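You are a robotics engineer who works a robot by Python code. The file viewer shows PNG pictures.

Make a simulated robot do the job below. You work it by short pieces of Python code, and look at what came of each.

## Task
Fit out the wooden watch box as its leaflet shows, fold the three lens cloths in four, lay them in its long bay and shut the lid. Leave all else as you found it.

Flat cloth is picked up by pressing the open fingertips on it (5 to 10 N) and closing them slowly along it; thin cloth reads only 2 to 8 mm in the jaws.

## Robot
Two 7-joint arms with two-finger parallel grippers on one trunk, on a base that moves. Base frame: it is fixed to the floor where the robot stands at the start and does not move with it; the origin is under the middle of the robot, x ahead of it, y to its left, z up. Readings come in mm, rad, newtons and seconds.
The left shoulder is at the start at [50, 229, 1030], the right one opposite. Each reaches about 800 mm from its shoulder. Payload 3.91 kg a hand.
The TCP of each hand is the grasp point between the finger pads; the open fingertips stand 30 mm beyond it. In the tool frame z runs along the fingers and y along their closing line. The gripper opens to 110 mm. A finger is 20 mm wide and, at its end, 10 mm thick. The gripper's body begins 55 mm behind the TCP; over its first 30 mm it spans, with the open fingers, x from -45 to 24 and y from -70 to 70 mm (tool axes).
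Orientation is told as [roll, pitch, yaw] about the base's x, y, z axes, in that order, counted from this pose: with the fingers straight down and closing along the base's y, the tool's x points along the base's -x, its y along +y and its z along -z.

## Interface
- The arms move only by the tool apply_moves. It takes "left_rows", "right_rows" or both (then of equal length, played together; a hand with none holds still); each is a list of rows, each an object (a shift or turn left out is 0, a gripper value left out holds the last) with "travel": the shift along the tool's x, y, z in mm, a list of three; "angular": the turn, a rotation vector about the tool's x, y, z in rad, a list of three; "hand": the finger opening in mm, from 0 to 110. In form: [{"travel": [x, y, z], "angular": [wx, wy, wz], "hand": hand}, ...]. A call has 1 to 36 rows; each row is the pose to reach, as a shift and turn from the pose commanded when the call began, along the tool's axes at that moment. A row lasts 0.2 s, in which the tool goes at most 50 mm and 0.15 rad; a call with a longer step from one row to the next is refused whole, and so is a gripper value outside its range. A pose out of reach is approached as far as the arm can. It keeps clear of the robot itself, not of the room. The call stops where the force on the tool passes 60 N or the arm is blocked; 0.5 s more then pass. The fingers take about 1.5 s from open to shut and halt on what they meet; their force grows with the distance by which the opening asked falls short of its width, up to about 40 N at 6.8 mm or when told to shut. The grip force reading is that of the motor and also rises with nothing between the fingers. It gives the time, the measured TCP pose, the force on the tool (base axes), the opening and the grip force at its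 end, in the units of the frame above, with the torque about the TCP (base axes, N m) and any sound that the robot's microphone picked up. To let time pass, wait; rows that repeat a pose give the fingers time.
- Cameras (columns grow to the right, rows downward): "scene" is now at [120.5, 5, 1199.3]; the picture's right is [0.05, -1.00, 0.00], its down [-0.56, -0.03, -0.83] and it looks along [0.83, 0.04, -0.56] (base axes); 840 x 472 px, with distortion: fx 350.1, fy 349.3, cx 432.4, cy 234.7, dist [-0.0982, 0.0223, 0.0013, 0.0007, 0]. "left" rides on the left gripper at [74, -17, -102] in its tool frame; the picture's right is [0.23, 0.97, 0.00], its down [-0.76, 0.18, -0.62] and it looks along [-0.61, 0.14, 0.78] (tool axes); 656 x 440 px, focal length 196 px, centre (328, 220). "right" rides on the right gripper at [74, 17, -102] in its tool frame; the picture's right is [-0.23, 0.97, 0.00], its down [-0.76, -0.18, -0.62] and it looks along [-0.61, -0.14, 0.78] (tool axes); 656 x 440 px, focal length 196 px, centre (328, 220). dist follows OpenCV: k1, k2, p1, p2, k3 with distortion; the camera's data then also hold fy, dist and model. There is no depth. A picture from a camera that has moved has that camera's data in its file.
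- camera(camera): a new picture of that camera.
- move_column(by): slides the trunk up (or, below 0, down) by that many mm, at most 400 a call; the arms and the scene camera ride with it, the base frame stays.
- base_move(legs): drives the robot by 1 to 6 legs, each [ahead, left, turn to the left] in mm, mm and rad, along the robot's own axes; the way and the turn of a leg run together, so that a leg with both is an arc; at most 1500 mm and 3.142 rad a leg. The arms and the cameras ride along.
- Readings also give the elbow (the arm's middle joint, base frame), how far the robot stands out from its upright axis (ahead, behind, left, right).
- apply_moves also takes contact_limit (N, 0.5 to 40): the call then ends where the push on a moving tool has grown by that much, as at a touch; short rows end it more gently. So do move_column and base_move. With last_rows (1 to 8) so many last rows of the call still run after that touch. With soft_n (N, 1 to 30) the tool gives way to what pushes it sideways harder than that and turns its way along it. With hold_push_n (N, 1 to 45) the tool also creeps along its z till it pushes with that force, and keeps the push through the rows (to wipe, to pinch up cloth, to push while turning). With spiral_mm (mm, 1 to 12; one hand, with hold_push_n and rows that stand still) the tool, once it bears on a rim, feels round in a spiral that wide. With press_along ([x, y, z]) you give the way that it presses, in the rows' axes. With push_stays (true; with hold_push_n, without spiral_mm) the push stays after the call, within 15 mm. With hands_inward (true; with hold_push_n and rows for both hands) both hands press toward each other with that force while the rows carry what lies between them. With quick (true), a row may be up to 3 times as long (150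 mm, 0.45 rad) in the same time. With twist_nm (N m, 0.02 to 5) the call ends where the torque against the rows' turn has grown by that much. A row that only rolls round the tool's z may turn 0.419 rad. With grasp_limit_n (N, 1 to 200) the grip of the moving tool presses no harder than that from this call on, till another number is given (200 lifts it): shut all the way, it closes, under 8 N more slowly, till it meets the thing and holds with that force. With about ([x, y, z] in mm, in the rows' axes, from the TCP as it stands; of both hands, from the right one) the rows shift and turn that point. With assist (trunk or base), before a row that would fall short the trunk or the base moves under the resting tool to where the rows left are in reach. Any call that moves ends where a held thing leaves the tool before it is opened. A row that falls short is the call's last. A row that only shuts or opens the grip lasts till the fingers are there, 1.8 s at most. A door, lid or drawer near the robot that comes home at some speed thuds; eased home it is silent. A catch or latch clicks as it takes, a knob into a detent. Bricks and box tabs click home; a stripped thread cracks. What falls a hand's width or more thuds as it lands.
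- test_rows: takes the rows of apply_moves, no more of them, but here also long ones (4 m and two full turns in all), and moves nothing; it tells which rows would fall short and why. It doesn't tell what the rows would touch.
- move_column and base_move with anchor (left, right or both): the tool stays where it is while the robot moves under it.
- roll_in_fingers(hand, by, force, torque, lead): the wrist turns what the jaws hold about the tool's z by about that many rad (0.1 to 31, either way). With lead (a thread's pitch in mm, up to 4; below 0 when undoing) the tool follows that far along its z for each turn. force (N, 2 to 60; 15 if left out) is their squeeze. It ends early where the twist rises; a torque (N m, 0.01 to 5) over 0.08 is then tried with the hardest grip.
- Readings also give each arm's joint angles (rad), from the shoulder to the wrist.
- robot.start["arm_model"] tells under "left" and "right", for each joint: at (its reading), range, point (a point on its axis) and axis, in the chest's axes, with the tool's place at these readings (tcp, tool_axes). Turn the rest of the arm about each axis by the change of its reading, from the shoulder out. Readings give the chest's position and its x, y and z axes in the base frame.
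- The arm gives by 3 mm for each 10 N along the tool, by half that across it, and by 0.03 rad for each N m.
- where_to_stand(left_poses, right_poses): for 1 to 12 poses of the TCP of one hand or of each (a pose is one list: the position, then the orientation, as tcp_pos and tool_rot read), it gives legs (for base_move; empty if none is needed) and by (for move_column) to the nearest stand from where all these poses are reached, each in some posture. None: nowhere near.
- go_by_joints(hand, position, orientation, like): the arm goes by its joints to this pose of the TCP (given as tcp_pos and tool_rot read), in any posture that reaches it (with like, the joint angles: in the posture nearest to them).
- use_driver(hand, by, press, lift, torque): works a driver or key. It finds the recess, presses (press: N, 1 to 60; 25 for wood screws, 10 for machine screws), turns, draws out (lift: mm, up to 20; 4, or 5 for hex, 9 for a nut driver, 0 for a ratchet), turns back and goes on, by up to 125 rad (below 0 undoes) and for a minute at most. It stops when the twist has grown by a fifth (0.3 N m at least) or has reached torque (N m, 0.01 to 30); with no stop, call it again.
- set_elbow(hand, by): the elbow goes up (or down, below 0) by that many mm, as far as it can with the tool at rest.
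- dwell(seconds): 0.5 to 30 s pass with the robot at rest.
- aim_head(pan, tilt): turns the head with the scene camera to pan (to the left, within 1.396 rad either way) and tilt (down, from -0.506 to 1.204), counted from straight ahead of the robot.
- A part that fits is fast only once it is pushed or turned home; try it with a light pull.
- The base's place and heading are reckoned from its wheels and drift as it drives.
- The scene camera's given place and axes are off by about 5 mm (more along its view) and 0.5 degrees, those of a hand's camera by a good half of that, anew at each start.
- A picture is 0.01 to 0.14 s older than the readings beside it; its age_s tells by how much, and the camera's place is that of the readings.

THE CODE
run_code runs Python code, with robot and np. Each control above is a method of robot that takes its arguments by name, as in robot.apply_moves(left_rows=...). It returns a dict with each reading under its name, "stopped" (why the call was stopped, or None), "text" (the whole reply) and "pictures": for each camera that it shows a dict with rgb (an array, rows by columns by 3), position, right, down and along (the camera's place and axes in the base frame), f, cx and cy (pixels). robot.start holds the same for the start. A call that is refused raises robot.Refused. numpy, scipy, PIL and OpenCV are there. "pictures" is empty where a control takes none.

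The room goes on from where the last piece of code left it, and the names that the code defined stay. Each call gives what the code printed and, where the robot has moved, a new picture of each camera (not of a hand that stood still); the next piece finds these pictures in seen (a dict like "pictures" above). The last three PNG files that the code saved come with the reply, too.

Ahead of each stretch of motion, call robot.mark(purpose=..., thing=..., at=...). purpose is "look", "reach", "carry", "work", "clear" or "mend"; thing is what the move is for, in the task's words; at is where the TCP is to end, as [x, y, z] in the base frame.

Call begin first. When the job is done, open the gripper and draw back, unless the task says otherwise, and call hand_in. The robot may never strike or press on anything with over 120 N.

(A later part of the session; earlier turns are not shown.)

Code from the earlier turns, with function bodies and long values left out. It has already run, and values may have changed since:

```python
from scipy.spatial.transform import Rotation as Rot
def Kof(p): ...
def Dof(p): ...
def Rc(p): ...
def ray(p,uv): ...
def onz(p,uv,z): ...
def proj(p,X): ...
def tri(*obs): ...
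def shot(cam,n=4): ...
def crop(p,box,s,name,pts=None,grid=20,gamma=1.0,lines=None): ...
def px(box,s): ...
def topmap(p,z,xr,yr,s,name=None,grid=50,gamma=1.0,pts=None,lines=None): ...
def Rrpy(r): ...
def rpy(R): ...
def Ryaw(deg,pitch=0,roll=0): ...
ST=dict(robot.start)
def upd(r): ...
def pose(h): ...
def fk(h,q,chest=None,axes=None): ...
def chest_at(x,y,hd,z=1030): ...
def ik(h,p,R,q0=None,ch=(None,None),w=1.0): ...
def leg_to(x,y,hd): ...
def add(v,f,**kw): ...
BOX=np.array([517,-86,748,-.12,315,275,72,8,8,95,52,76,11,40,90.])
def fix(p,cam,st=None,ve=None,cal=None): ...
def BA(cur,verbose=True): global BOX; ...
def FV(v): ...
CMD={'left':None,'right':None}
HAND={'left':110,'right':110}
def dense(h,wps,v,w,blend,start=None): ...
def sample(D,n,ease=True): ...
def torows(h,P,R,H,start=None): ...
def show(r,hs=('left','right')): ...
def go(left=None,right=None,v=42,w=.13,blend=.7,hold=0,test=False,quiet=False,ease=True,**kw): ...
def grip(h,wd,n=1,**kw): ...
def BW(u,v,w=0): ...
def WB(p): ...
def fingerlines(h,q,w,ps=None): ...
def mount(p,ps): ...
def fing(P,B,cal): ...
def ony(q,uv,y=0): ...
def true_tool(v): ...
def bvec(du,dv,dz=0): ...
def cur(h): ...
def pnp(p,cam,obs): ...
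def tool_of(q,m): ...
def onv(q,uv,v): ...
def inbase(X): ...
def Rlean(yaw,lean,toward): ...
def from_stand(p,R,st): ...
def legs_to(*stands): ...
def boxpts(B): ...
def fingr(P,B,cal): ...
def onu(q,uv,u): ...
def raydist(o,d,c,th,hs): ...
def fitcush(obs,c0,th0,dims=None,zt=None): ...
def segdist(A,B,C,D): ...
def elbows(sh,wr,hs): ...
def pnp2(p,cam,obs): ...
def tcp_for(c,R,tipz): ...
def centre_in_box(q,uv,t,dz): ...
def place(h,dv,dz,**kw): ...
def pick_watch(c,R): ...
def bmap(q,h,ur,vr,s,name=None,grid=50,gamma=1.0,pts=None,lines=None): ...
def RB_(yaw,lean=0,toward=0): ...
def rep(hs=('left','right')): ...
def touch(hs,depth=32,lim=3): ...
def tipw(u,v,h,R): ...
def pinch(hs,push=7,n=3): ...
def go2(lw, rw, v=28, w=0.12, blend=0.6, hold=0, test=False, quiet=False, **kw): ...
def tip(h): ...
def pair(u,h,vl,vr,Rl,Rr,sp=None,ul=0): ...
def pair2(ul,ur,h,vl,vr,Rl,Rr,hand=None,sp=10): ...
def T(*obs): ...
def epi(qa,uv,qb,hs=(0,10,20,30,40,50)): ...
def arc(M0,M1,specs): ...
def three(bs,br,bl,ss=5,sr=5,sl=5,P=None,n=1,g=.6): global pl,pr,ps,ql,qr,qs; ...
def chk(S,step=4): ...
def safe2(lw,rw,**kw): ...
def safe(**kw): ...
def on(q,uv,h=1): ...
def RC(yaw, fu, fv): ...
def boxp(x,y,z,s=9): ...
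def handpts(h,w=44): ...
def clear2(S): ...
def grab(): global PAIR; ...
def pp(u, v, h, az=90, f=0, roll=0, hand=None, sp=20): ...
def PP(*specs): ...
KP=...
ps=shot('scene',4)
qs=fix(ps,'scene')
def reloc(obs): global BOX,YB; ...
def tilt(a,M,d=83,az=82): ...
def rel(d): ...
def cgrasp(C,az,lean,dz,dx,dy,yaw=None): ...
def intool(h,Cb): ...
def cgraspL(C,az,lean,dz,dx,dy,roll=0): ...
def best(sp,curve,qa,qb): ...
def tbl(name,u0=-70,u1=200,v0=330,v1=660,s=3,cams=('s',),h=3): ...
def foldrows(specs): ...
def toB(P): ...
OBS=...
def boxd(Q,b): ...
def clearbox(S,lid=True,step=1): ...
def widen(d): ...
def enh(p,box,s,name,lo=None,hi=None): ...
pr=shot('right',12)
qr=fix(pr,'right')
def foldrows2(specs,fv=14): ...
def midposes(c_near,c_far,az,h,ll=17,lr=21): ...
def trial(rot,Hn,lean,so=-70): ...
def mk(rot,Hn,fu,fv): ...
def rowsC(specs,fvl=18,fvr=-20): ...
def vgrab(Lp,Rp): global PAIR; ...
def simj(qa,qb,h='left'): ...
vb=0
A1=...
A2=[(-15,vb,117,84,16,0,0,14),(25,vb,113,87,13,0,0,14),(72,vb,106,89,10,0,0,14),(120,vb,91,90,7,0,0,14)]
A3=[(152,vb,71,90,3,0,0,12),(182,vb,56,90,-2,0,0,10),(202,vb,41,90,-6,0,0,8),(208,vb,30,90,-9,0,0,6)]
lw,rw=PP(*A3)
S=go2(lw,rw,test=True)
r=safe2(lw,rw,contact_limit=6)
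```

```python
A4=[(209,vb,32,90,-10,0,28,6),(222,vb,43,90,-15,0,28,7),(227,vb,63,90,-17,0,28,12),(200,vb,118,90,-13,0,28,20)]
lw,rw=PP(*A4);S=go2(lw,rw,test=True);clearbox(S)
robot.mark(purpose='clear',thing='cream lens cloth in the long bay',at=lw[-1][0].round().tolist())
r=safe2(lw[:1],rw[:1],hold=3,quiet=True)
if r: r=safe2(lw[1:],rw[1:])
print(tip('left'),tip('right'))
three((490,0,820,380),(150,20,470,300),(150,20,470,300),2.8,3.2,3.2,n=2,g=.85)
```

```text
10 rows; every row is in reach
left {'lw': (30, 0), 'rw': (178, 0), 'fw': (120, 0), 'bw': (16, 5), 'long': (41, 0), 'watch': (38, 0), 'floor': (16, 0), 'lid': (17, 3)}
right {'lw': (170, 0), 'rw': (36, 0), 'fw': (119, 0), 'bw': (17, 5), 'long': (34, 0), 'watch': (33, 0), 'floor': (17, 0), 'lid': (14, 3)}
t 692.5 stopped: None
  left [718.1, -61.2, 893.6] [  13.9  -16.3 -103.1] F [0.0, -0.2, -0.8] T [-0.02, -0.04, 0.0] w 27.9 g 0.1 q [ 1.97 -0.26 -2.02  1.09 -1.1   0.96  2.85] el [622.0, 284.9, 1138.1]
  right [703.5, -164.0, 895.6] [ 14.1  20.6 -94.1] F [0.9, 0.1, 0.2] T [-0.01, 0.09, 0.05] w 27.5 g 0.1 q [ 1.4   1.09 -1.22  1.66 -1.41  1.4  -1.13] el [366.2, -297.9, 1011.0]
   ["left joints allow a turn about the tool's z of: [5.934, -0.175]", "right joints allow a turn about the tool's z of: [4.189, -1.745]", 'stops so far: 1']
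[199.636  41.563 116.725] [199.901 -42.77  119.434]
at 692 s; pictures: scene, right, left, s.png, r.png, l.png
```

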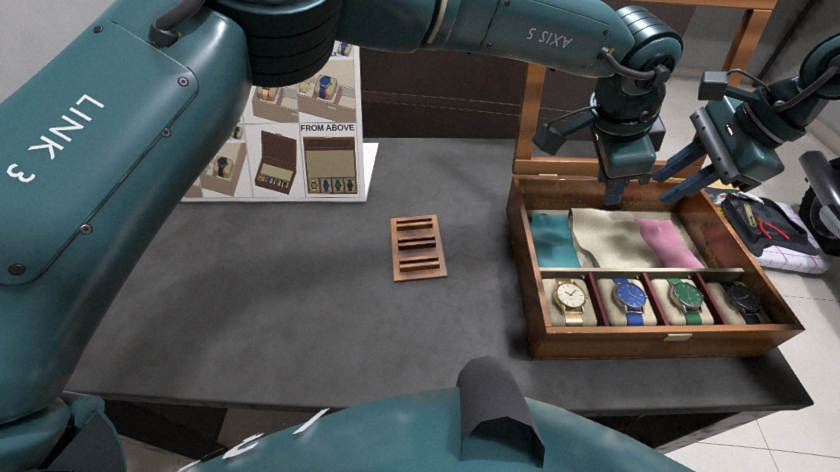

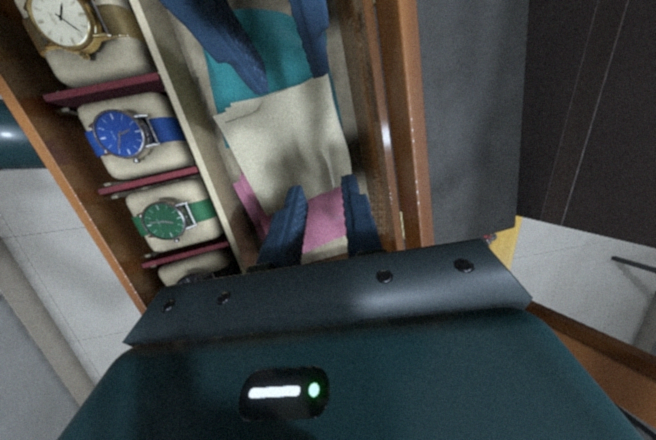

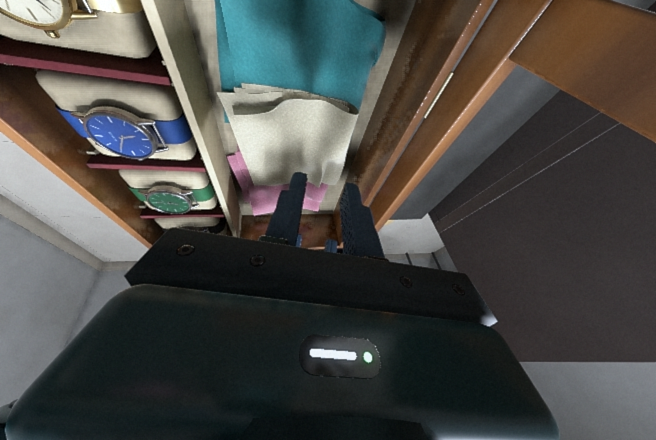

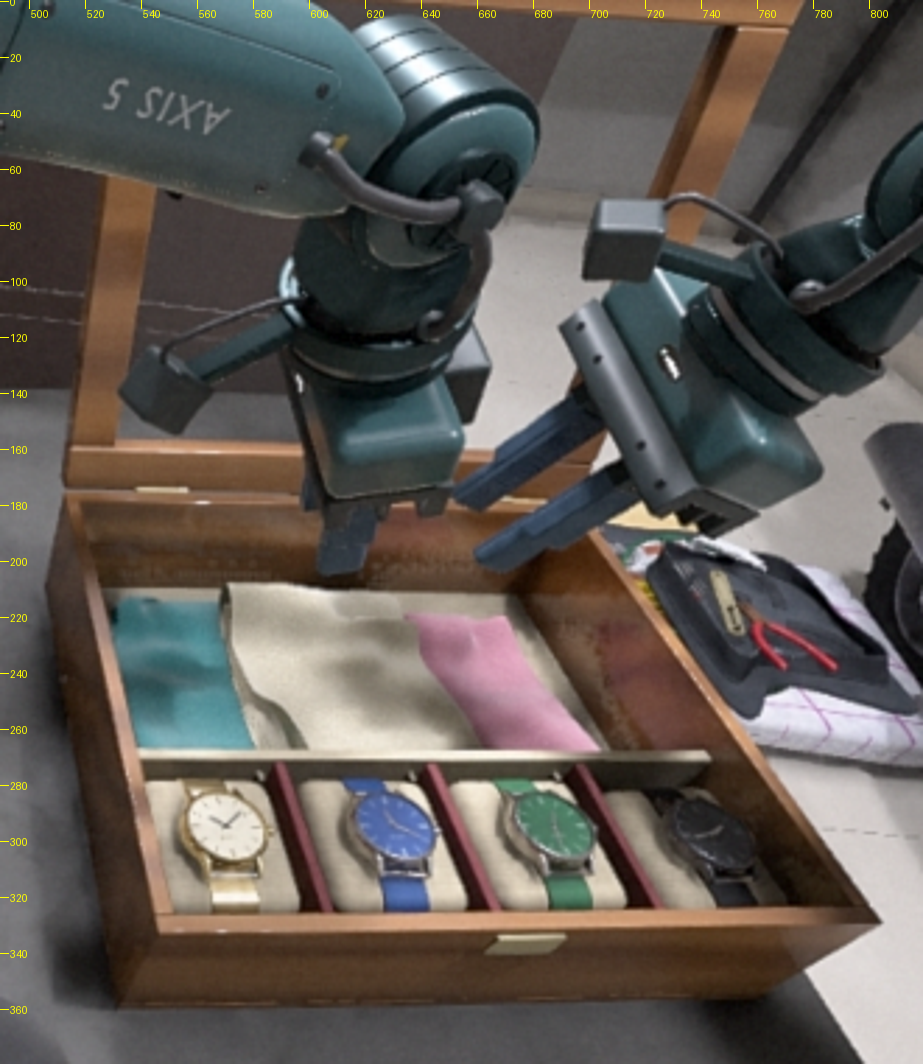

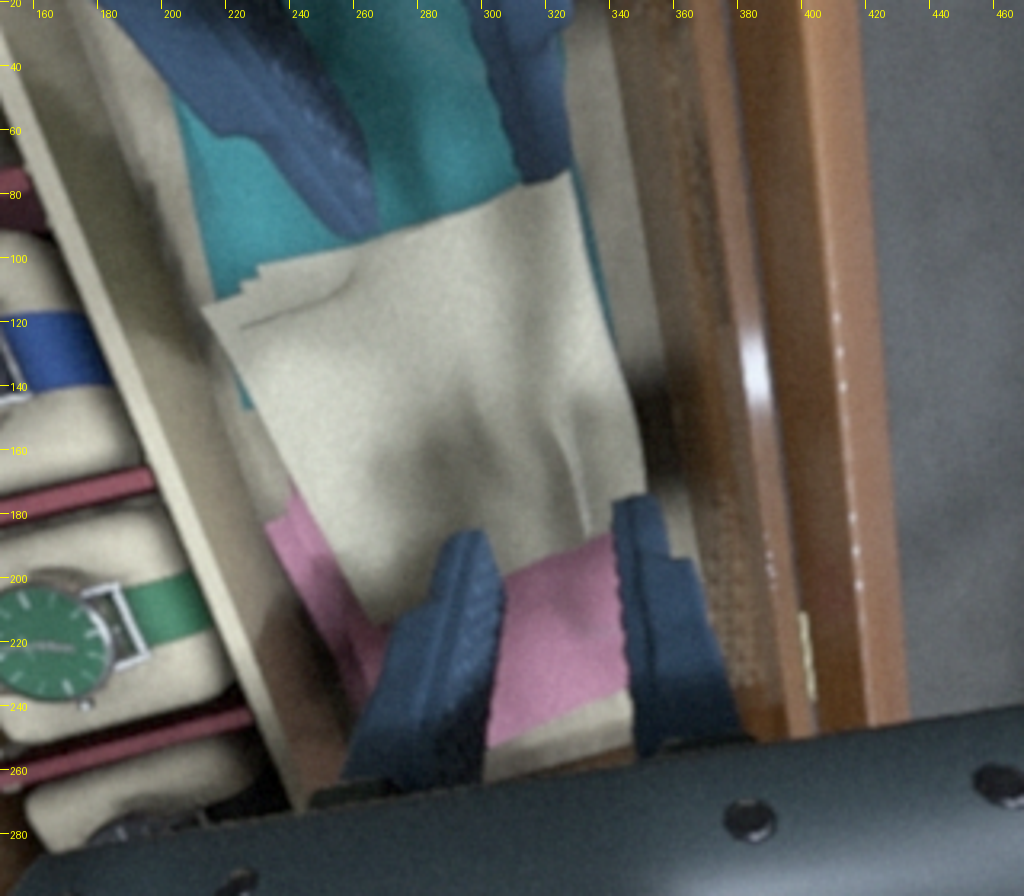

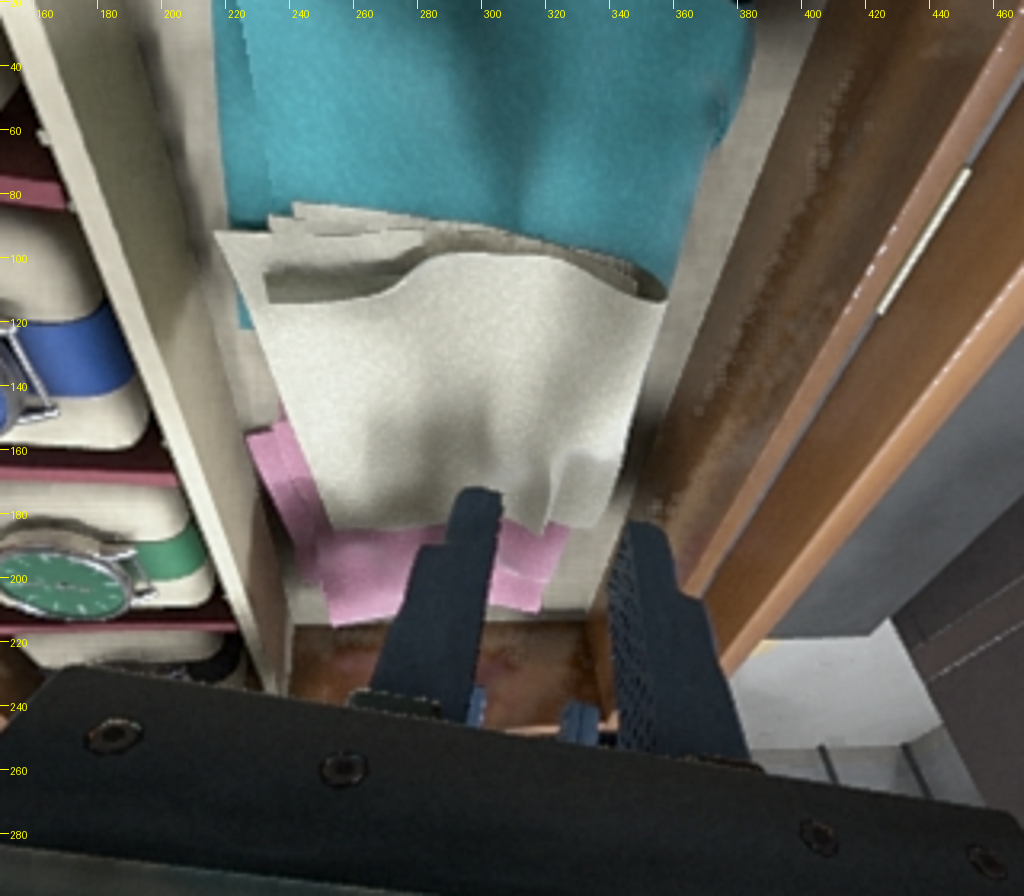

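```python
Ra=RC(268,-12,14);Rb=RC(262,-6,10);Rc_=RC(255,0,4)
lw=[(tipw(165,130,165,Ra),Ra,40,40),(tipw(95,320,190,Rb),Rb,60,44),(tipw(30,500,190,Rc_),Rc_,80,40)]
def RL_(phi,fv=0): return RC(270,-phi,fv)
R1=RL_(20,-16);R2=RL_(29,-6);R3=RL_(33,0)
rw=[(tipw(200,-42,190,R1),R1,34),(tipw(225,-20,300,R2),R2,42),(tipw(262,0,378,R3),R3,48)]
S=go2(lw,rw,test=True);print(clear2(S));chk(S,5);clearbox(S)
```

```text
14 rows; every row is in reach
[42, 65, 90, 116, 144, 171, 199, 228, 258, 288, 319, 351, 377, 390]
left 0 [193.  60. 126.] [ 2.02 -0.21 -2.02  1.19 -1.1   0.96  2.88] 0.0 [ 50. 397. 405.]
left 5 [126. 236. 179.] [ 2.29  0.32 -2.02  1.87 -1.06  1.02  2.9 ] 0.0 [ 21. 561. 475.]
left 10 [ 58. 421. 190.] [ 2.47  0.92 -2.1   2.25 -1.03  1.32  2.61] 0.0 [-63. 725. 435.]
left -1 [ 30. 500. 190.] [ 2.56  1.21 -2.13  2.33 -1.06  1.57  2.44] 0.0 [-114.  778.  381.]
right 0 [200. -42. 133.] [ 1.42  1.09 -1.22  1.68 -1.42  1.41 -1.1 ] 0.0 [-122. -235.  266.]
right 5 [214. -30. 251.] [ 1.67  1.   -1.17  1.73 -1.56  1.58 -0.92] 0.0 [ -98. -221.  309.]
right 10 [246.  -9. 344.] [ 1.88  0.79 -1.2   1.54 -1.67  1.71 -0.91] 0.0 [ -56. -180.  361.]
right -1 [262.  -0. 378.] [ 1.96  0.69 -1.22  1.42 -1.72  1.75 -0.95] 0.0 [ -42. -156.  384.]
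sep [102, 135, 169, 207, 248, 289, 331, 373, 413, 453, 494, 534, 566, 582]
left {'lw': (76, 2), 'rw': (206, 0), 'fw': (138, 4), 'bw': (71, 0), 'long': (88, 0), 'watch': (85, 0), 'floor': (110, 0), 'lid': (59, 0)}
right {'lw': (190, 0), 'rw': (108, 0), 'fw': (147, 0), 'bw': (73, 0), 'long': (96, 0), 'watch': (94, 0), 'floor': (115, 0), 'lid': (54, 0)}
at 692 s; pictures: scene
```

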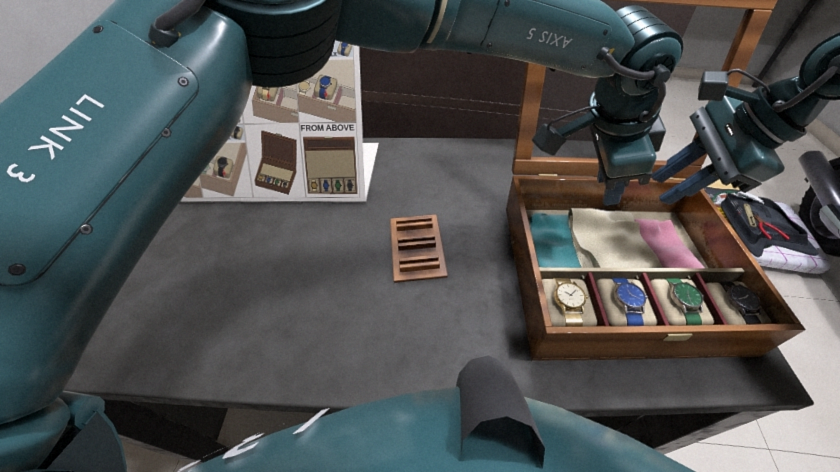

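```python
robot.mark(purpose='reach',thing='lid of the watch box, top edge',at=rw[-1][0].round().tolist())
r=safe2(lw,rw)
r=upd(robot.aim_head(pan=-0.38,tilt=0.62))
print(tip('left'),tip('right'))
three((250,0,680,472),(200,40,560,260),None,2.2,3,n=3,g=.8)
```

```text
t 696.0 stopped: None
  left [620.9, 408.8, 968.4] [   1.    -3.9 -113.4] F [0.1, -0.3, -0.7] T [0.03, -0.01, -0.02] w 79.9 g 0.1 q [ 2.57  1.21 -2.15  2.33 -1.05  1.57  2.43] el [516.8, 702.0, 1130.9]
  right [762.7, -119.1, 1152.3] [ 33.1   0.2 -98.4] F [1.1, 0.4, -0.3] T [-0.04, 0.07, 0.0] w 47.5 g 0.0 q [ 1.95  0.68 -1.2   1.42 -1.73  1.75 -0.95] el [457.1, -231.9, 1131.2]
   ["left joints allow a turn about the tool's z of: [5.411, -0.698]", "right joints allow a turn about the tool's z of: [4.014, -1.92]", 'stops so far: 1']
[ 29.858 499.502 189.65 ] [261.812  -0.502 378.233]
at 697 s; pictures: scene, right, left, s.png, r.png
```

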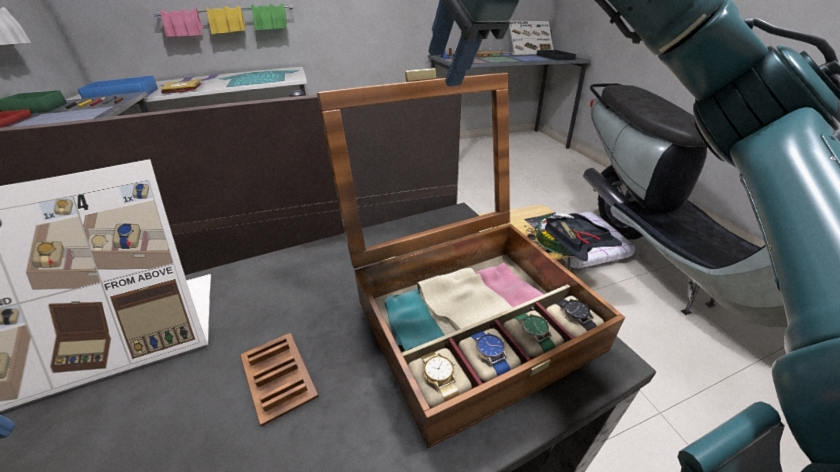

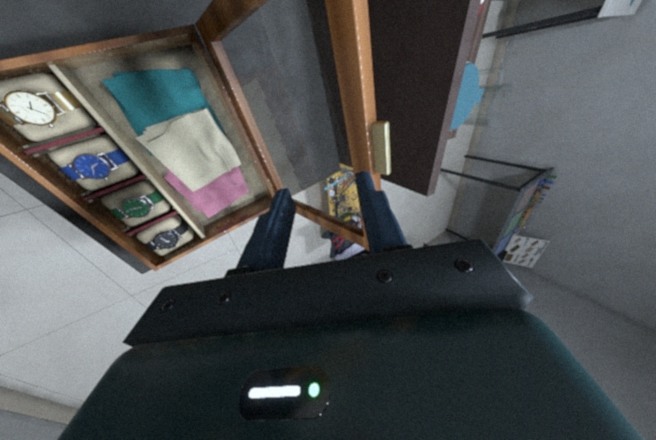

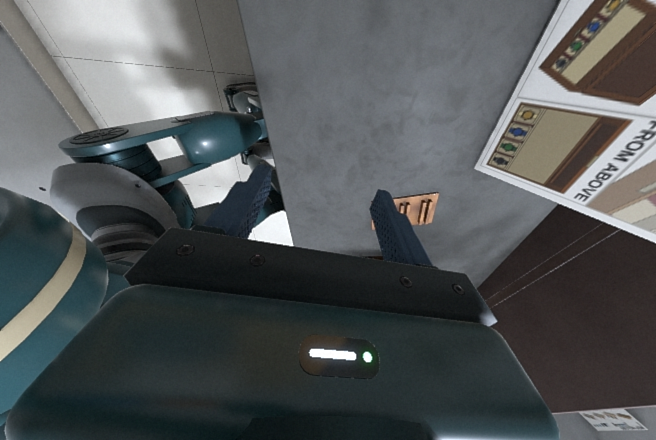

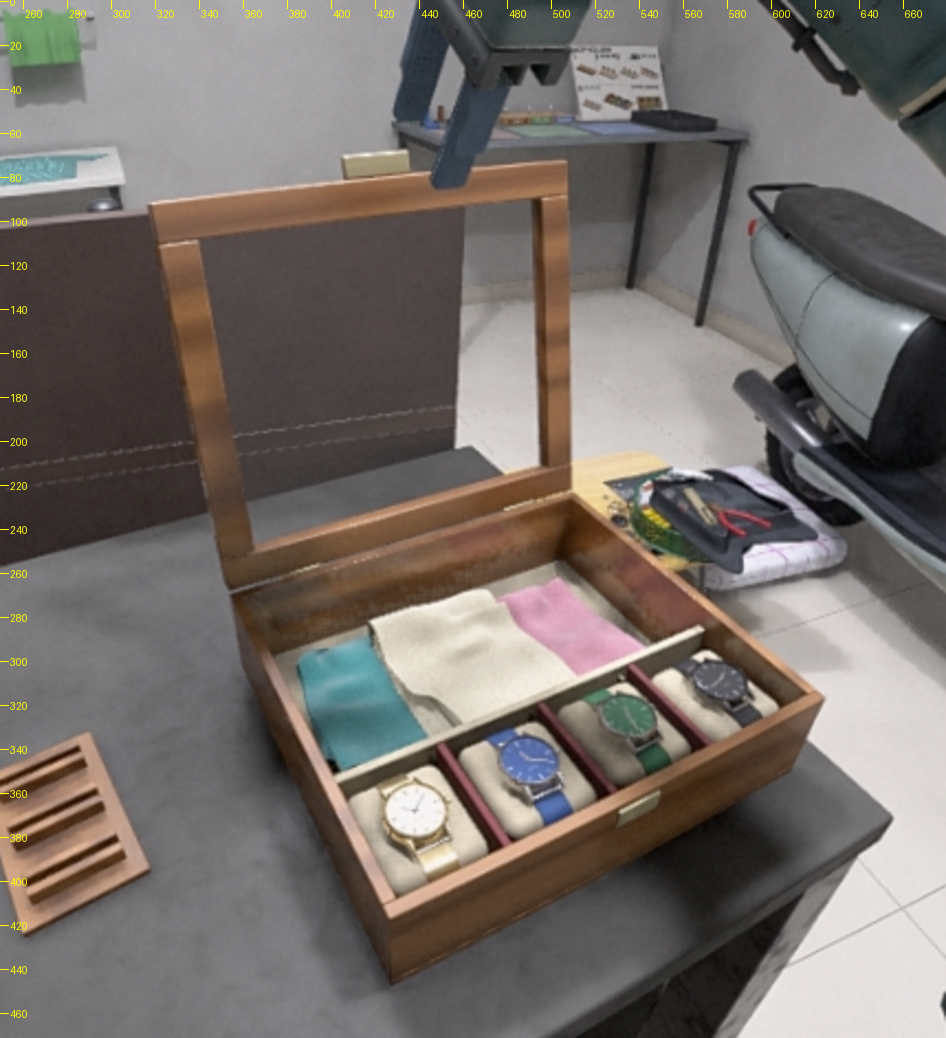

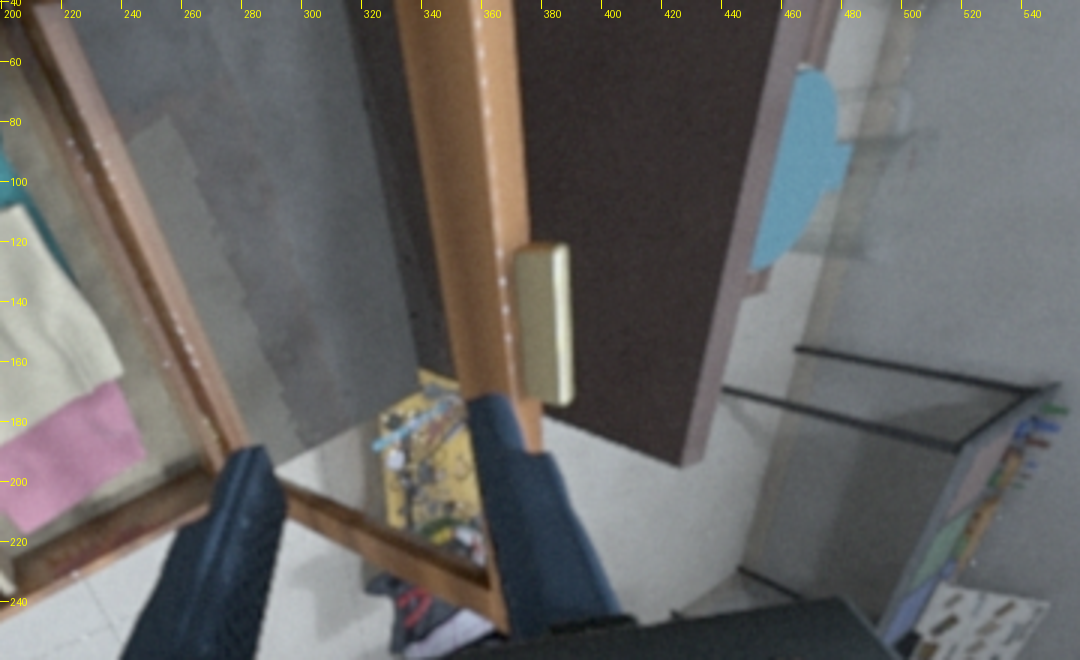

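```python
crop(ps,(395,55,455,100),14,'s.png',grid=10,gamma=.8);crop(pr,(335,105,405,190),11,'r.png',grid=10,gamma=.8)
crop(ps,(345,235,415,290),12,'s2.png',grid=10,gamma=.8,pts=proj(qs,np.array([BW(*KP['BLt']),BW(275,110,76),BW(267,150,76)])))
for k in('BLt','BRt','FLt','FRt','FLb','lidL','lidR'): print(k,proj(qs,BW(*KP[k])).round(1),proj(qr,BW(*KP[k])).round(1))
```

```text
BLt [[354.6 269.6]] [[192.6  24.4]]
BRt [[510.4 222.6]] [[278.9 205.7]]
FLt [[427.9 416.3]] [[-97.8  76.4]]
FRt [[625.2 315.6]] [[153.  272.2]]
FLb [[428.6 446.5]] [[-33.6  83.7]]
lidL [[318.8  91.9]] [[ 332.7 -169.5]]
lidR [[506.5  72.4]] [[380.9 253. ]]
at 697 s; pictures: s.png, r.png, s2.png
```

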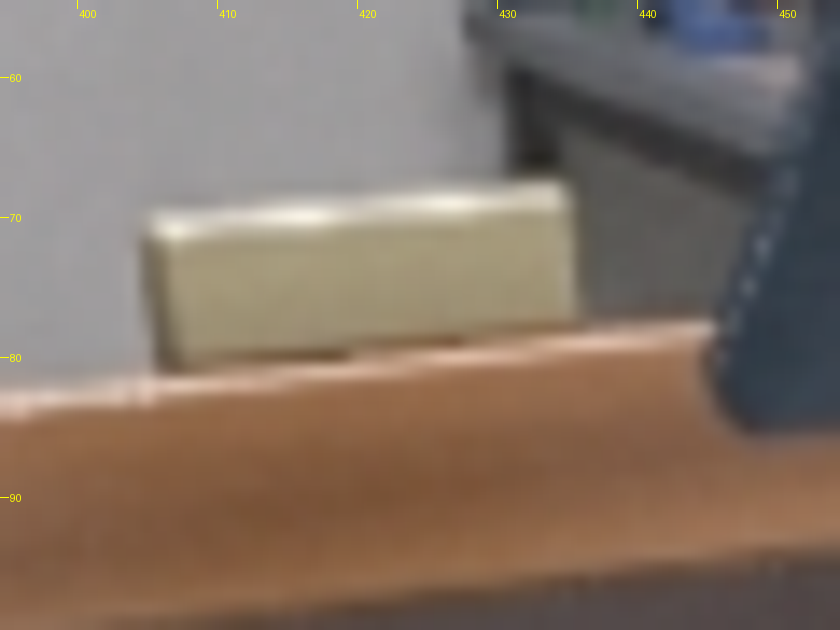

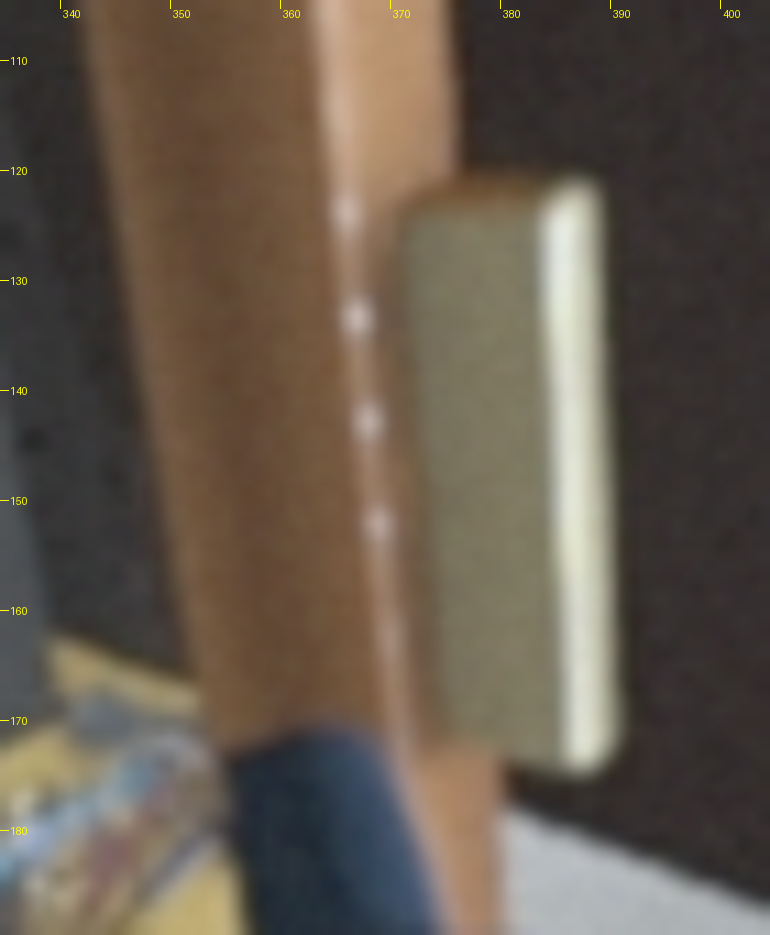

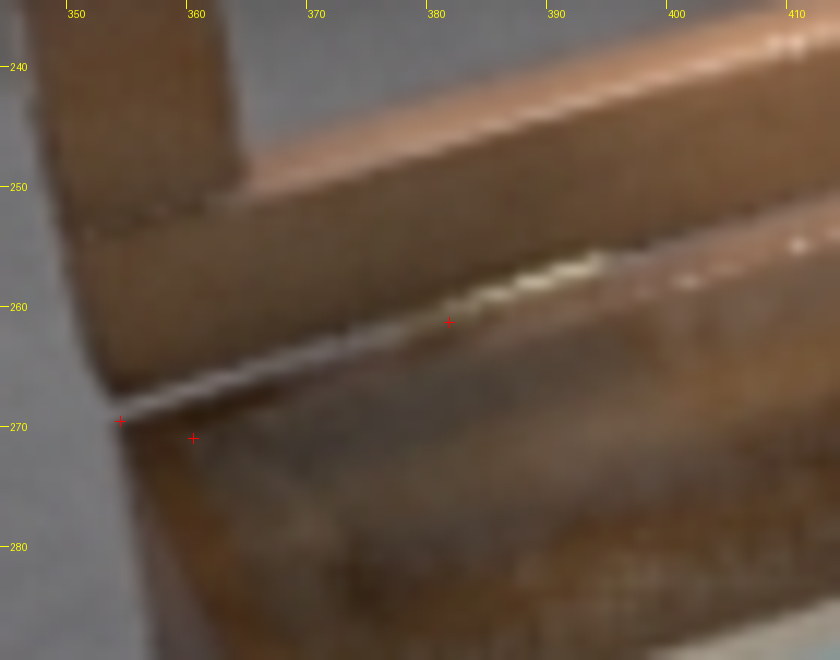

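```python
pts={'tipL':((406.5,71),(384,122.5)),'tipR':((435,68.6),(385.8,174.5)),'tipL_back':((405,69.6),(388.3,121)),'rootL':((407.3,80),(371,123)),'rootR':((435.8,77.3),(374.5,172))}
HG=np.array([276.,77.])
for k,(a,b) in pts.items():
    X,e_=T((qs,a),(qr,b));print(k,X,e_)
# the lid's inner top edge and outer top edge
for b in[(364,112),(367,133),(370,162)]: print('edge',best(b,[(330,91),(380,85),(410,81.5),(440,78),(500,73)],qr,qs))
print('outer',[ (u,on(qr,(375.5,110),h)) for u,h in((0,342),(0,344),(0,346))])
print('catch',T((qs,(530,368)),(qs,(530,368)))[0] if False else [WB(onu(qs,p_,-2)) if False else None for p_ in[]])
```

```text
tipL [344.1  21.2 359.7] [1.2 1.2]
tipR [341.5 -26.5 360.5] [2.3 2.3]
tipL_back [348.   21.6 361.2] [1.5 1.5]
rootL [340.6  21.6 347.3] [1.5 1.5]
rootR [338.1 -25.8 348.1] [1.9 1.9]
edge (array([333.9,  30.8, 346.2]), np.float64(0.4), array([404.7,  82.1]))
edge (array([334.9,  12.8, 346.2]), np.float64(0.2), array([415.3,  80.9]))
edge (array([334.3, -15.3, 346.7]), np.float64(0.1), array([432. ,  78.9]))
outer [(0, array([351.5,  27.7, 342. ])), (0, array([349.6,  28.2, 344. ])), (0, array([347.8,  28.8, 346. ]))]
catch []
at 697 s; pictures: none, as the robot has not moved
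```

```python
print({k:v for k,v in ST.items() if 'trunk' in k})
from scipy.interpolate import PchipInterpolator as PI
TH=[-3,0,2.5,6,15,30,45,57,72,85,96,102.3]
fPHI=PI(TH,[47,47,47,46,43,39,35.5,33,31,30,30,30]);fSIG=PI(TH,[35,35,35,35,34,27,16,8,2,0,0,0])
fS=PI(TH,[13,13,14,21,23,26,28,28,25,21,19,18]);fY=PI(TH,[19,19,19,19,18.7,18,14,9,1,-9,-15,-17.8])
def fW(t): return 48 if t>98 else (34 if t>47 else 42)
def rn(t): t=np.radians(t);return np.array([-np.cos(t),np.sin(t)]),np.array([np.sin(t),np.cos(t)])
def fork(t,ds=0,dy=0,dv=0):
    r_,n2=rn(t);P=HG+293*r_+7.6*n2;ph=np.radians(fPHI(t));sg=np.radians(fSIG(t))
    zp=np.array([np.sin(ph),0,-np.cos(ph)]);y=np.array([np.cos(ph),0,np.sin(ph)]);vh=np.array([0,1.,0])
    z=zp*np.cos(sg)+vh*np.sin(sg);x=vh*np.cos(sg)-zp*np.sin(sg);sc=fS(t)+ds-9*np.sin(sg)
    tp=np.array([P[0],-2+dv+sc*np.tan(sg),P[1]])+sc*zp+(fY(t)+dy)*y
    Rw=Rot.from_rotvec([0,0,BOX[3]]).as_matrix()@np.c_[x,y,z]
    return tipw(*tp,Rw),Rw
def rect(a,b,c,d,st=.5):
    X=np.arange(a,b+1e-6,st);Y=np.arange(c,d+1e-6,st)
    return np.r_[np.c_[X,X*0+c],np.c_[X,X*0+d],np.c_[Y*0+a,Y],np.c_[Y*0+b,Y]]
LID=np.r_[rect(200,276,0,15),rect(276,293,4.7,10.5)]
def hit(t,tl_,w,er=0):
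    r_,n2=rn(tl_);Q=HG+(LID[:,:1]+er)*r_+LID[:,1:]*n2;r0,n0=rn(t);P=HG+293*r0+7.6*n0;ph=np.radians(fPHI(t));zp=np.array([np.sin(ph),-np.cos(ph)]);y=np.array([np.cos(ph),np.sin(ph)])
    d=Q-(P+fS(t)*zp+fY(t)*y);a=d@zp;b=d@y
    return ((a<0)&(b>w/2)&(b<w/2+10)).any(),((a<0)&(b<-w/2)&(b>-w/2-10)).any(),-a[(abs(b)<w/2+1)].min() if (abs(b)<w/2+1).any() else -99
for t in[102.3,99,97,92,87,80,70,57,48,46,38,30,20,12,6,4,2.5,0]:
    w=fW(t);G_=np.arange(t-9,t+9,.1);H_=[hit(t,g,w) for g in G_];free=np.array([not(h[0] or h[1]) and h[2]>0 for h in H_])
    i=np.where(free)[0];i=i[np.abs(i-i[np.argmin(abs(G_[i]-t))]-(np.arange(len(i))-np.argmin(abs(G_[i]-t))))==0]
    print(t,w,'lid from',G_[i[0]].round(1),'to',G_[i[-1]].round(1),'overlap',round(H_[i[0]][2],1),round(H_[i[-1]][2],1),'tips',WB(fork(t)[0]+30*fork(t)[1][:,2]).round())
wr=[fork(102.3,ds=-36)+(48,),fork(102.3)+(48,)]+[fork(t)+(fW(t),) for t in np.arange(96,-1,-8)]
S=go(right=wr,test=True);chk(S,3)
```

```text
{'trunk travel left (down, up)': [-252.0, 251.0]}
102.3 48 lid from 99.8 to 103.4 overlap 28.5 16.1 tips [339.  -2. 337.]
99 48 lid from 96.3 to 100.4 overlap 28.9 15.7 tips [324.  -2. 341.]
97 34 lid from 95.5 to 96.8 overlap 25.2 21.2 tips [315.  -2. 343.]
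92 34 lid from 90.4 to 92.3 overlap 25.6 20.4 tips [292.  -2. 346.]
87 34 lid from 85.4 to 87.9 overlap 25.6 19.7 tips [270.  -2. 347.]
80 34 lid from 78.8 to 81.9 overlap 25.6 19.8 tips [239.  -2. 345.]
70 34 lid from 69.6 to 73.2 overlap 26.5 22.2 tips [198.  -1. 335.]
57 34 lid from 57.0 to 60.8 overlap 28.0 27.0 tips [145.   2. 309.]
48 34 lid from 48.3 to 52.1 overlap 28.5 29.5 tips [111.   4. 286.]
46 42 lid from 45.5 to 50.9 overlap 28.1 30.3 tips [104.   5. 280.]
38 42 lid from 37.7 to 42.8 overlap 27.8 32.6 tips [ 77.   7. 254.]
30 42 lid from 30.0 to 34.4 overlap 27.0 33.5 tips [ 54.   9. 224.]
20 42 lid from 20.1 to 23.5 overlap 25.7 32.9 tips [ 30.  10. 182.]
12 42 lid from 12.1 to 14.9 overlap 24.4 31.7 tips [ 17.  10. 146.]
6 42 lid from 6.1 to 8.5 overlap 23.1 30.1 tips [ 10.   9. 118.]
4 42 lid from 4.1 to 6.9 overlap 19.0 27.4 tips [  6.   6. 111.]
2.5 42 lid from 2.6 to 5.6 overlap 16.2 25.4 tips [  3.   4. 105.]
0 42 lid from 0.1 to 2.9 overlap 15.3 24.4 tips [ 2.  3. 93.]
16 rows; right hand would fall short: row 13, 14, 15, 16 (row 13: joint 4 at its end (1 is at the shoulder); short by 8.0 mm and 0.017 rad; the last pose is in reach with the trunk moved by 50.0 mm; with assist the robot looks for a place from which the rows are in reach)
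right 0 [282.  -1. 374.] [ 1.94  0.63 -1.22  1.31 -1.74  1.74 -1.  ] 0.0 [ -31. -143.  383.]
right 3 [301.  -2. 344.] [ 1.89  0.61 -1.24  1.26 -1.76  1.7  -1.03] 0.0 [ -22. -138.  372.]
right 6 [189.  -0. 329.] [ 1.86  0.92 -1.15  1.81 -1.6   1.73 -0.79] 0.0 [ -86. -206.  348.]
right 9 [ 92.   6. 267.] [ 1.74  1.39 -1.14  2.27 -1.38  1.35 -0.81] 0.0 [-213. -262.  303.]
right 12 [ 28.  10. 173.] [ 1.69  1.87 -1.54  2.49 -1.21  0.83 -1.36] 6.6 [-356. -249.  274.]
right 15 [ 2.  3. 93.] [ 1.75  2.06 -2.02  2.49 -1.23  0.61 -1.84] 8.8 [-407. -225.  251.]
right -1 [ 2.  3. 93.] [ 1.84  2.08 -2.09  2.49 -1.27  0.66 -1.81] 8.8 [-409. -222.  237.]
at 697 s; pictures: scene
```

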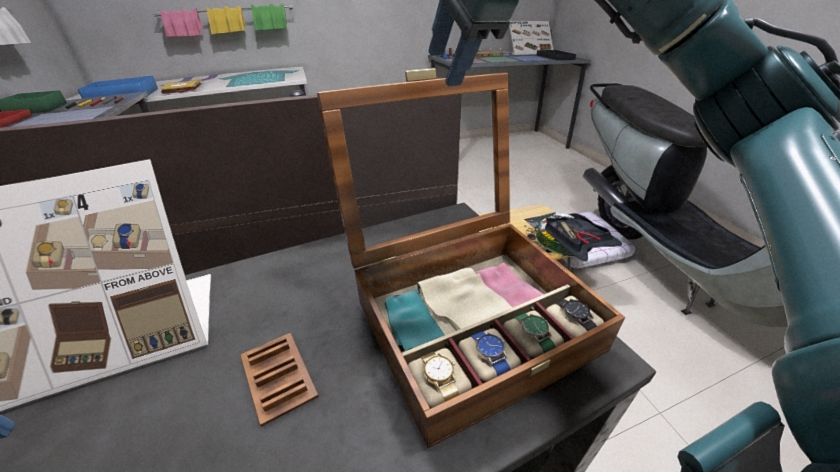

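```python
fPHI=PI(TH,[44,44,44,43.5,41.5,38,35,33,31,30,30,30]);fSIG=PI(TH,[44,44,44,44,42,34,20,10,2,0,0,0])
fS=PI(TH,[14,14,15,21,23,26,28,28,25,21,19,18])
for t in[57,46,30,12,6,2.5,0]:
    w=fW(t);G_=np.arange(t-6,t+9,.1);H_=[hit(t,g,w) for g in G_];free=np.array([not(h[0] or h[1]) and h[2]>0 for h in H_]);i=np.where(free)[0]
    print(t,w,'lid from',G_[i[0]].round(1),'to',G_[i[-1]].round(1),'overlap',round(H_[i[0]][2],1),round(H_[i[-1]][2],1))
wr=[fork(102.3,ds=-36)+(48,),fork(102.3)+(48,)]+[fork(t)+(fW(t),) for t in list(np.arange(96,-1,-6))+[-3]]
S=go(right=wr,test=True,v=24);chk(S,4)
for t in(6,2.5,0,-2.5):
    p,R=fork(t);Q=toB(p+handpts('right',42)@R.T);print(t,{k:round(float(boxd(Q,b))) for k,b in list(OBS.items())[:3]+[('catch',((-4,0),(-22,22),(60,73)))]},Q[:,2].min().round())
p,R=fork(102.3,ds=-36);print(WB(p+30*R[:,2]),[WB(p+R@np.array([0,s*24,30])).round() for s in(-1,1)])
p,R=fork(102.3);print(WB(p+30*R[:,2]),[WB(p+R@np.array([0,s*24,30])).round() for s in(-1,1)])
```

```text
57 34 lid from 57.0 to 60.8 overlap 28.0 27.0
46 42 lid from 45.5 to 50.9 overlap 28.1 30.5
30 42 lid from 30.0 to 34.2 overlap 27.1 33.7
12 42 lid from 12.1 to 14.6 overlap 24.5 31.3
6 42 lid from 6.1 to 8.1 overlap 23.2 29.4
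2.5 42 lid from 2.6 to 5.0 overlap 17.3 25.3
0 42 lid from 0.1 to 2.3 overlap 16.4 24.1
26 rows; every row is in reach
right 0 [275.  -0. 376.] [ 1.94  0.65 -1.21  1.35 -1.74  1.74 -0.99] 0.0 [ -35. -148.  383.]
right 4 [324.  -2. 342.] [ 1.89  0.55 -1.26  1.14 -1.78  1.66 -1.09] 0.0 [ -12. -122.  375.]
right 8 [233.  -2. 343.] [ 1.89  0.78 -1.2   1.59 -1.68  1.76 -0.87] 0.0 [ -56. -178.  363.]
right 12 [146.   3. 309.] [ 1.81  1.09 -1.1   2.01 -1.49  1.62 -0.76] 0.0 [-129. -234.  328.]
right 16 [ 74.  10. 250.] [ 1.7   1.55 -1.19  2.31 -1.22  1.15 -1.  ] 0.0 [-260. -265.  293.]
right 20 [ 25.  13. 172.] [ 1.66  1.89 -1.58  2.44 -1.01  0.8  -1.58] 0.0 [-359. -248.  275.]
right 24 [ 3.  6. 86.] [ 1.66  1.98 -1.99  2.41 -0.95  0.63 -2.06] 0.0 [-386. -237.  265.]
right -1 [ 2.  5. 77.] [ 1.66  1.97 -2.03  2.39 -0.94  0.61 -2.1 ] 0.0 [-385. -237.  265.]
6 {'lw': 134, 'rw': 88, 'fw': 17, 'catch': 18} 90.0
2.5 {'lw': 139, 'rw': 80, 'fw': 11, 'catch': 10} 76.0
0 {'lw': 139, 'rw': 74, 'fw': 8, 'catch': 4} 64.0
-2.5 {'lw': 138, 'rw': 68, 'fw': 8, 'catch': 4} 52.0
[321.428  -2.    368.344] [array([301.,  -2., 356.]), array([342.,  -2., 380.])]
[339.428  -2.    337.167] [array([319.,  -2., 325.]), array([360.,  -2., 349.])]
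at 697 s; pictures: scene
```

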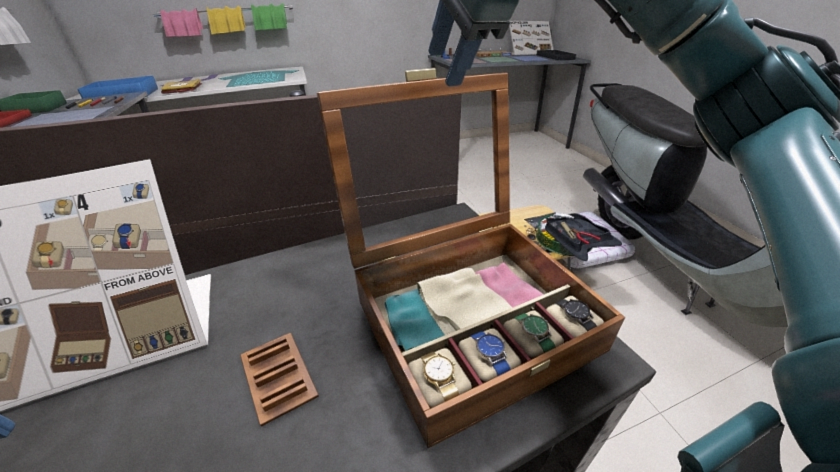

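```python
fS=PI(TH,[13,13,14.5,21,23,26,28,28,25,21,19,18])
robot.mark(purpose='reach',thing='lid of the watch box, brass lip',at=fork(102.3,dy=1)[0].round().tolist())
r=safe(right=[fork(102.3,ds=-36,dy=1)+(48,20),fork(102.3,dy=1)+(48,9)],blend=.4)
print(tip('right'))
three((360,20,500,130),(240,80,440,260),None,6,5,n=2,g=.8)
```

```text
t 699.6 stopped: None
  right [841.5, -132.5, 1112.6] [ 30.1   0.  -98.2] F [0.9, 0.3, -0.3] T [-0.04, 0.06, 0.0] w 47.5 g 0.1 q [ 1.89  0.51 -1.26  1.06 -1.79  1.63 -1.13] el [499.1, -192.9, 1123.8]
   ["right joints allow a turn about the tool's z of: [4.189, -1.745]", 'stops so far: 1']
[340.5    -2.699 337.716]
at 700 s; pictures: scene, right, s.png, r.png
```

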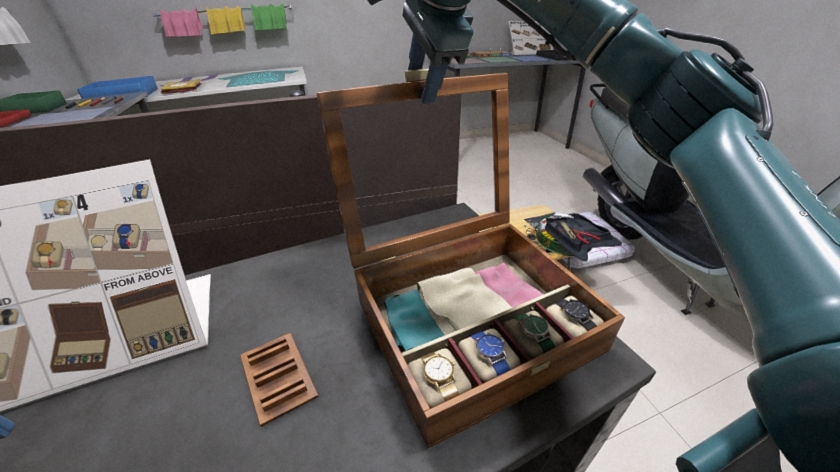

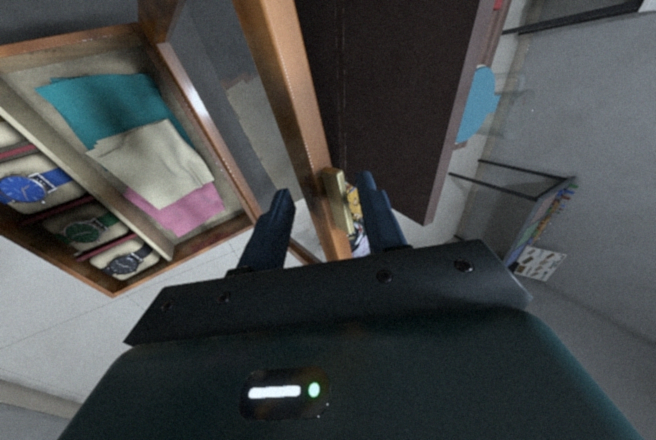

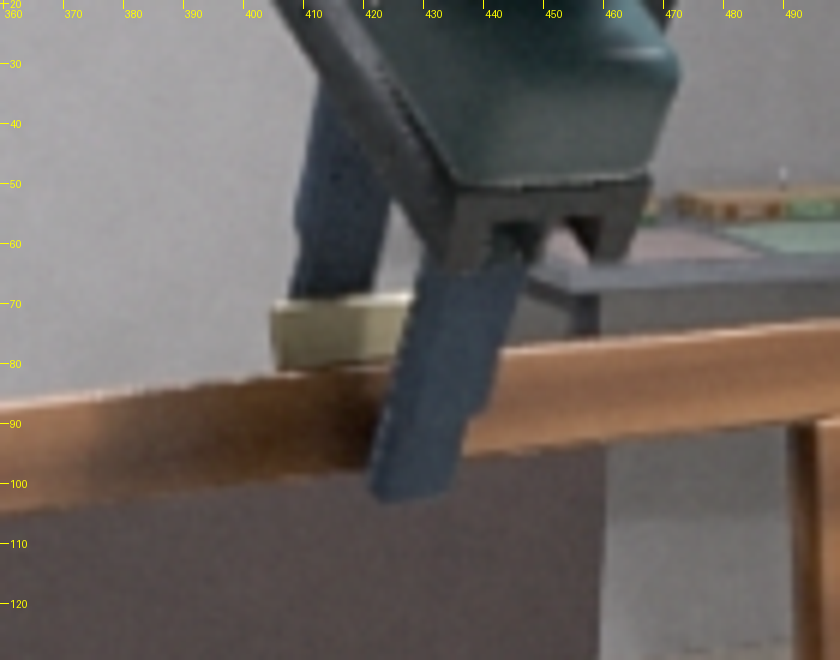

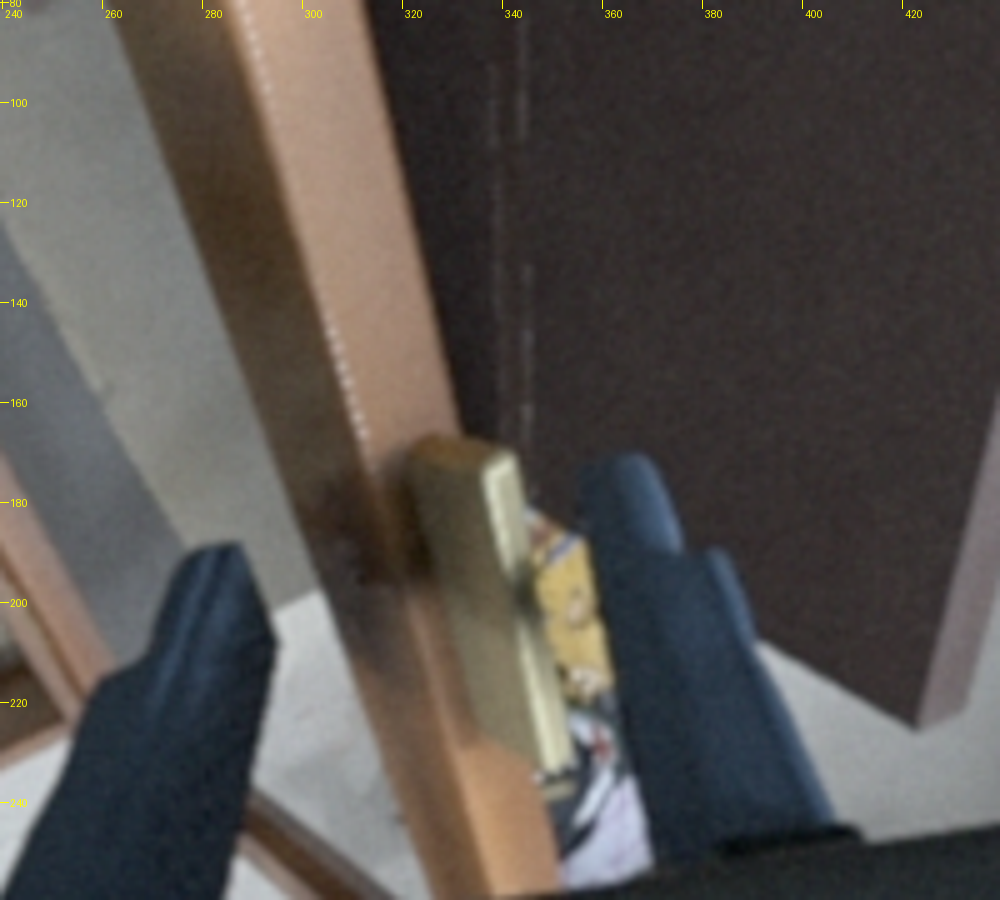

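```python
def arcrows(ts,ws,**kw):
    F=[fork(t) for t in ts];P=np.array([f[0] for f in F]);Rs=np.array([f[1] for f in F])
    rows=torows('right',P,Rs,np.array(ws,float))
    tt=robot.test_rows(right_rows=rows)['text']
    if 'every row is in reach' not in tt: print('NOT RUN',tt);return None
    r=upd(robot.apply_moves(right_rows=rows,**kw));HAND['right']=ws[-1]
    CMD['right']=(P[-1],Rs[-1]) if r['stopped'] is None and np.linalg.norm(pose('right')[0]-P[-1])<5 else None
    show(r,['right']);print(tip('right'));return r
ts=np.arange(101.3,77.9,-1.0);ws=[48 if t>96 else 34 for t in ts]
robot.mark(purpose='work',thing='lid of the watch box: ease it shut',at=fork(0)[0].round().tolist())
r=arcrows(ts,ws,contact_limit=8)
three((330,20,640,330),(200,60,460,260),None,3,4,n=1,g=.8)
```

```text
t 704.8 stopped: None
  right [734.0, -117.1, 1118.8] [ 30.4   0.4 -97.7] F [0.6, -0.4, 0.2] T [0.06, 0.09, 0.02] w 33.7 g 0.1 q [ 1.89  0.78 -1.19  1.59 -1.68  1.77 -0.88] el [440.1, -251.9, 1111.2]
   ["right joints allow a turn about the tool's z of: [3.84, -2.094]", 'stops so far: 1']
[232.056  -2.42  344.008]
at 705 s; pictures: scene, right, s.png, r.png
```

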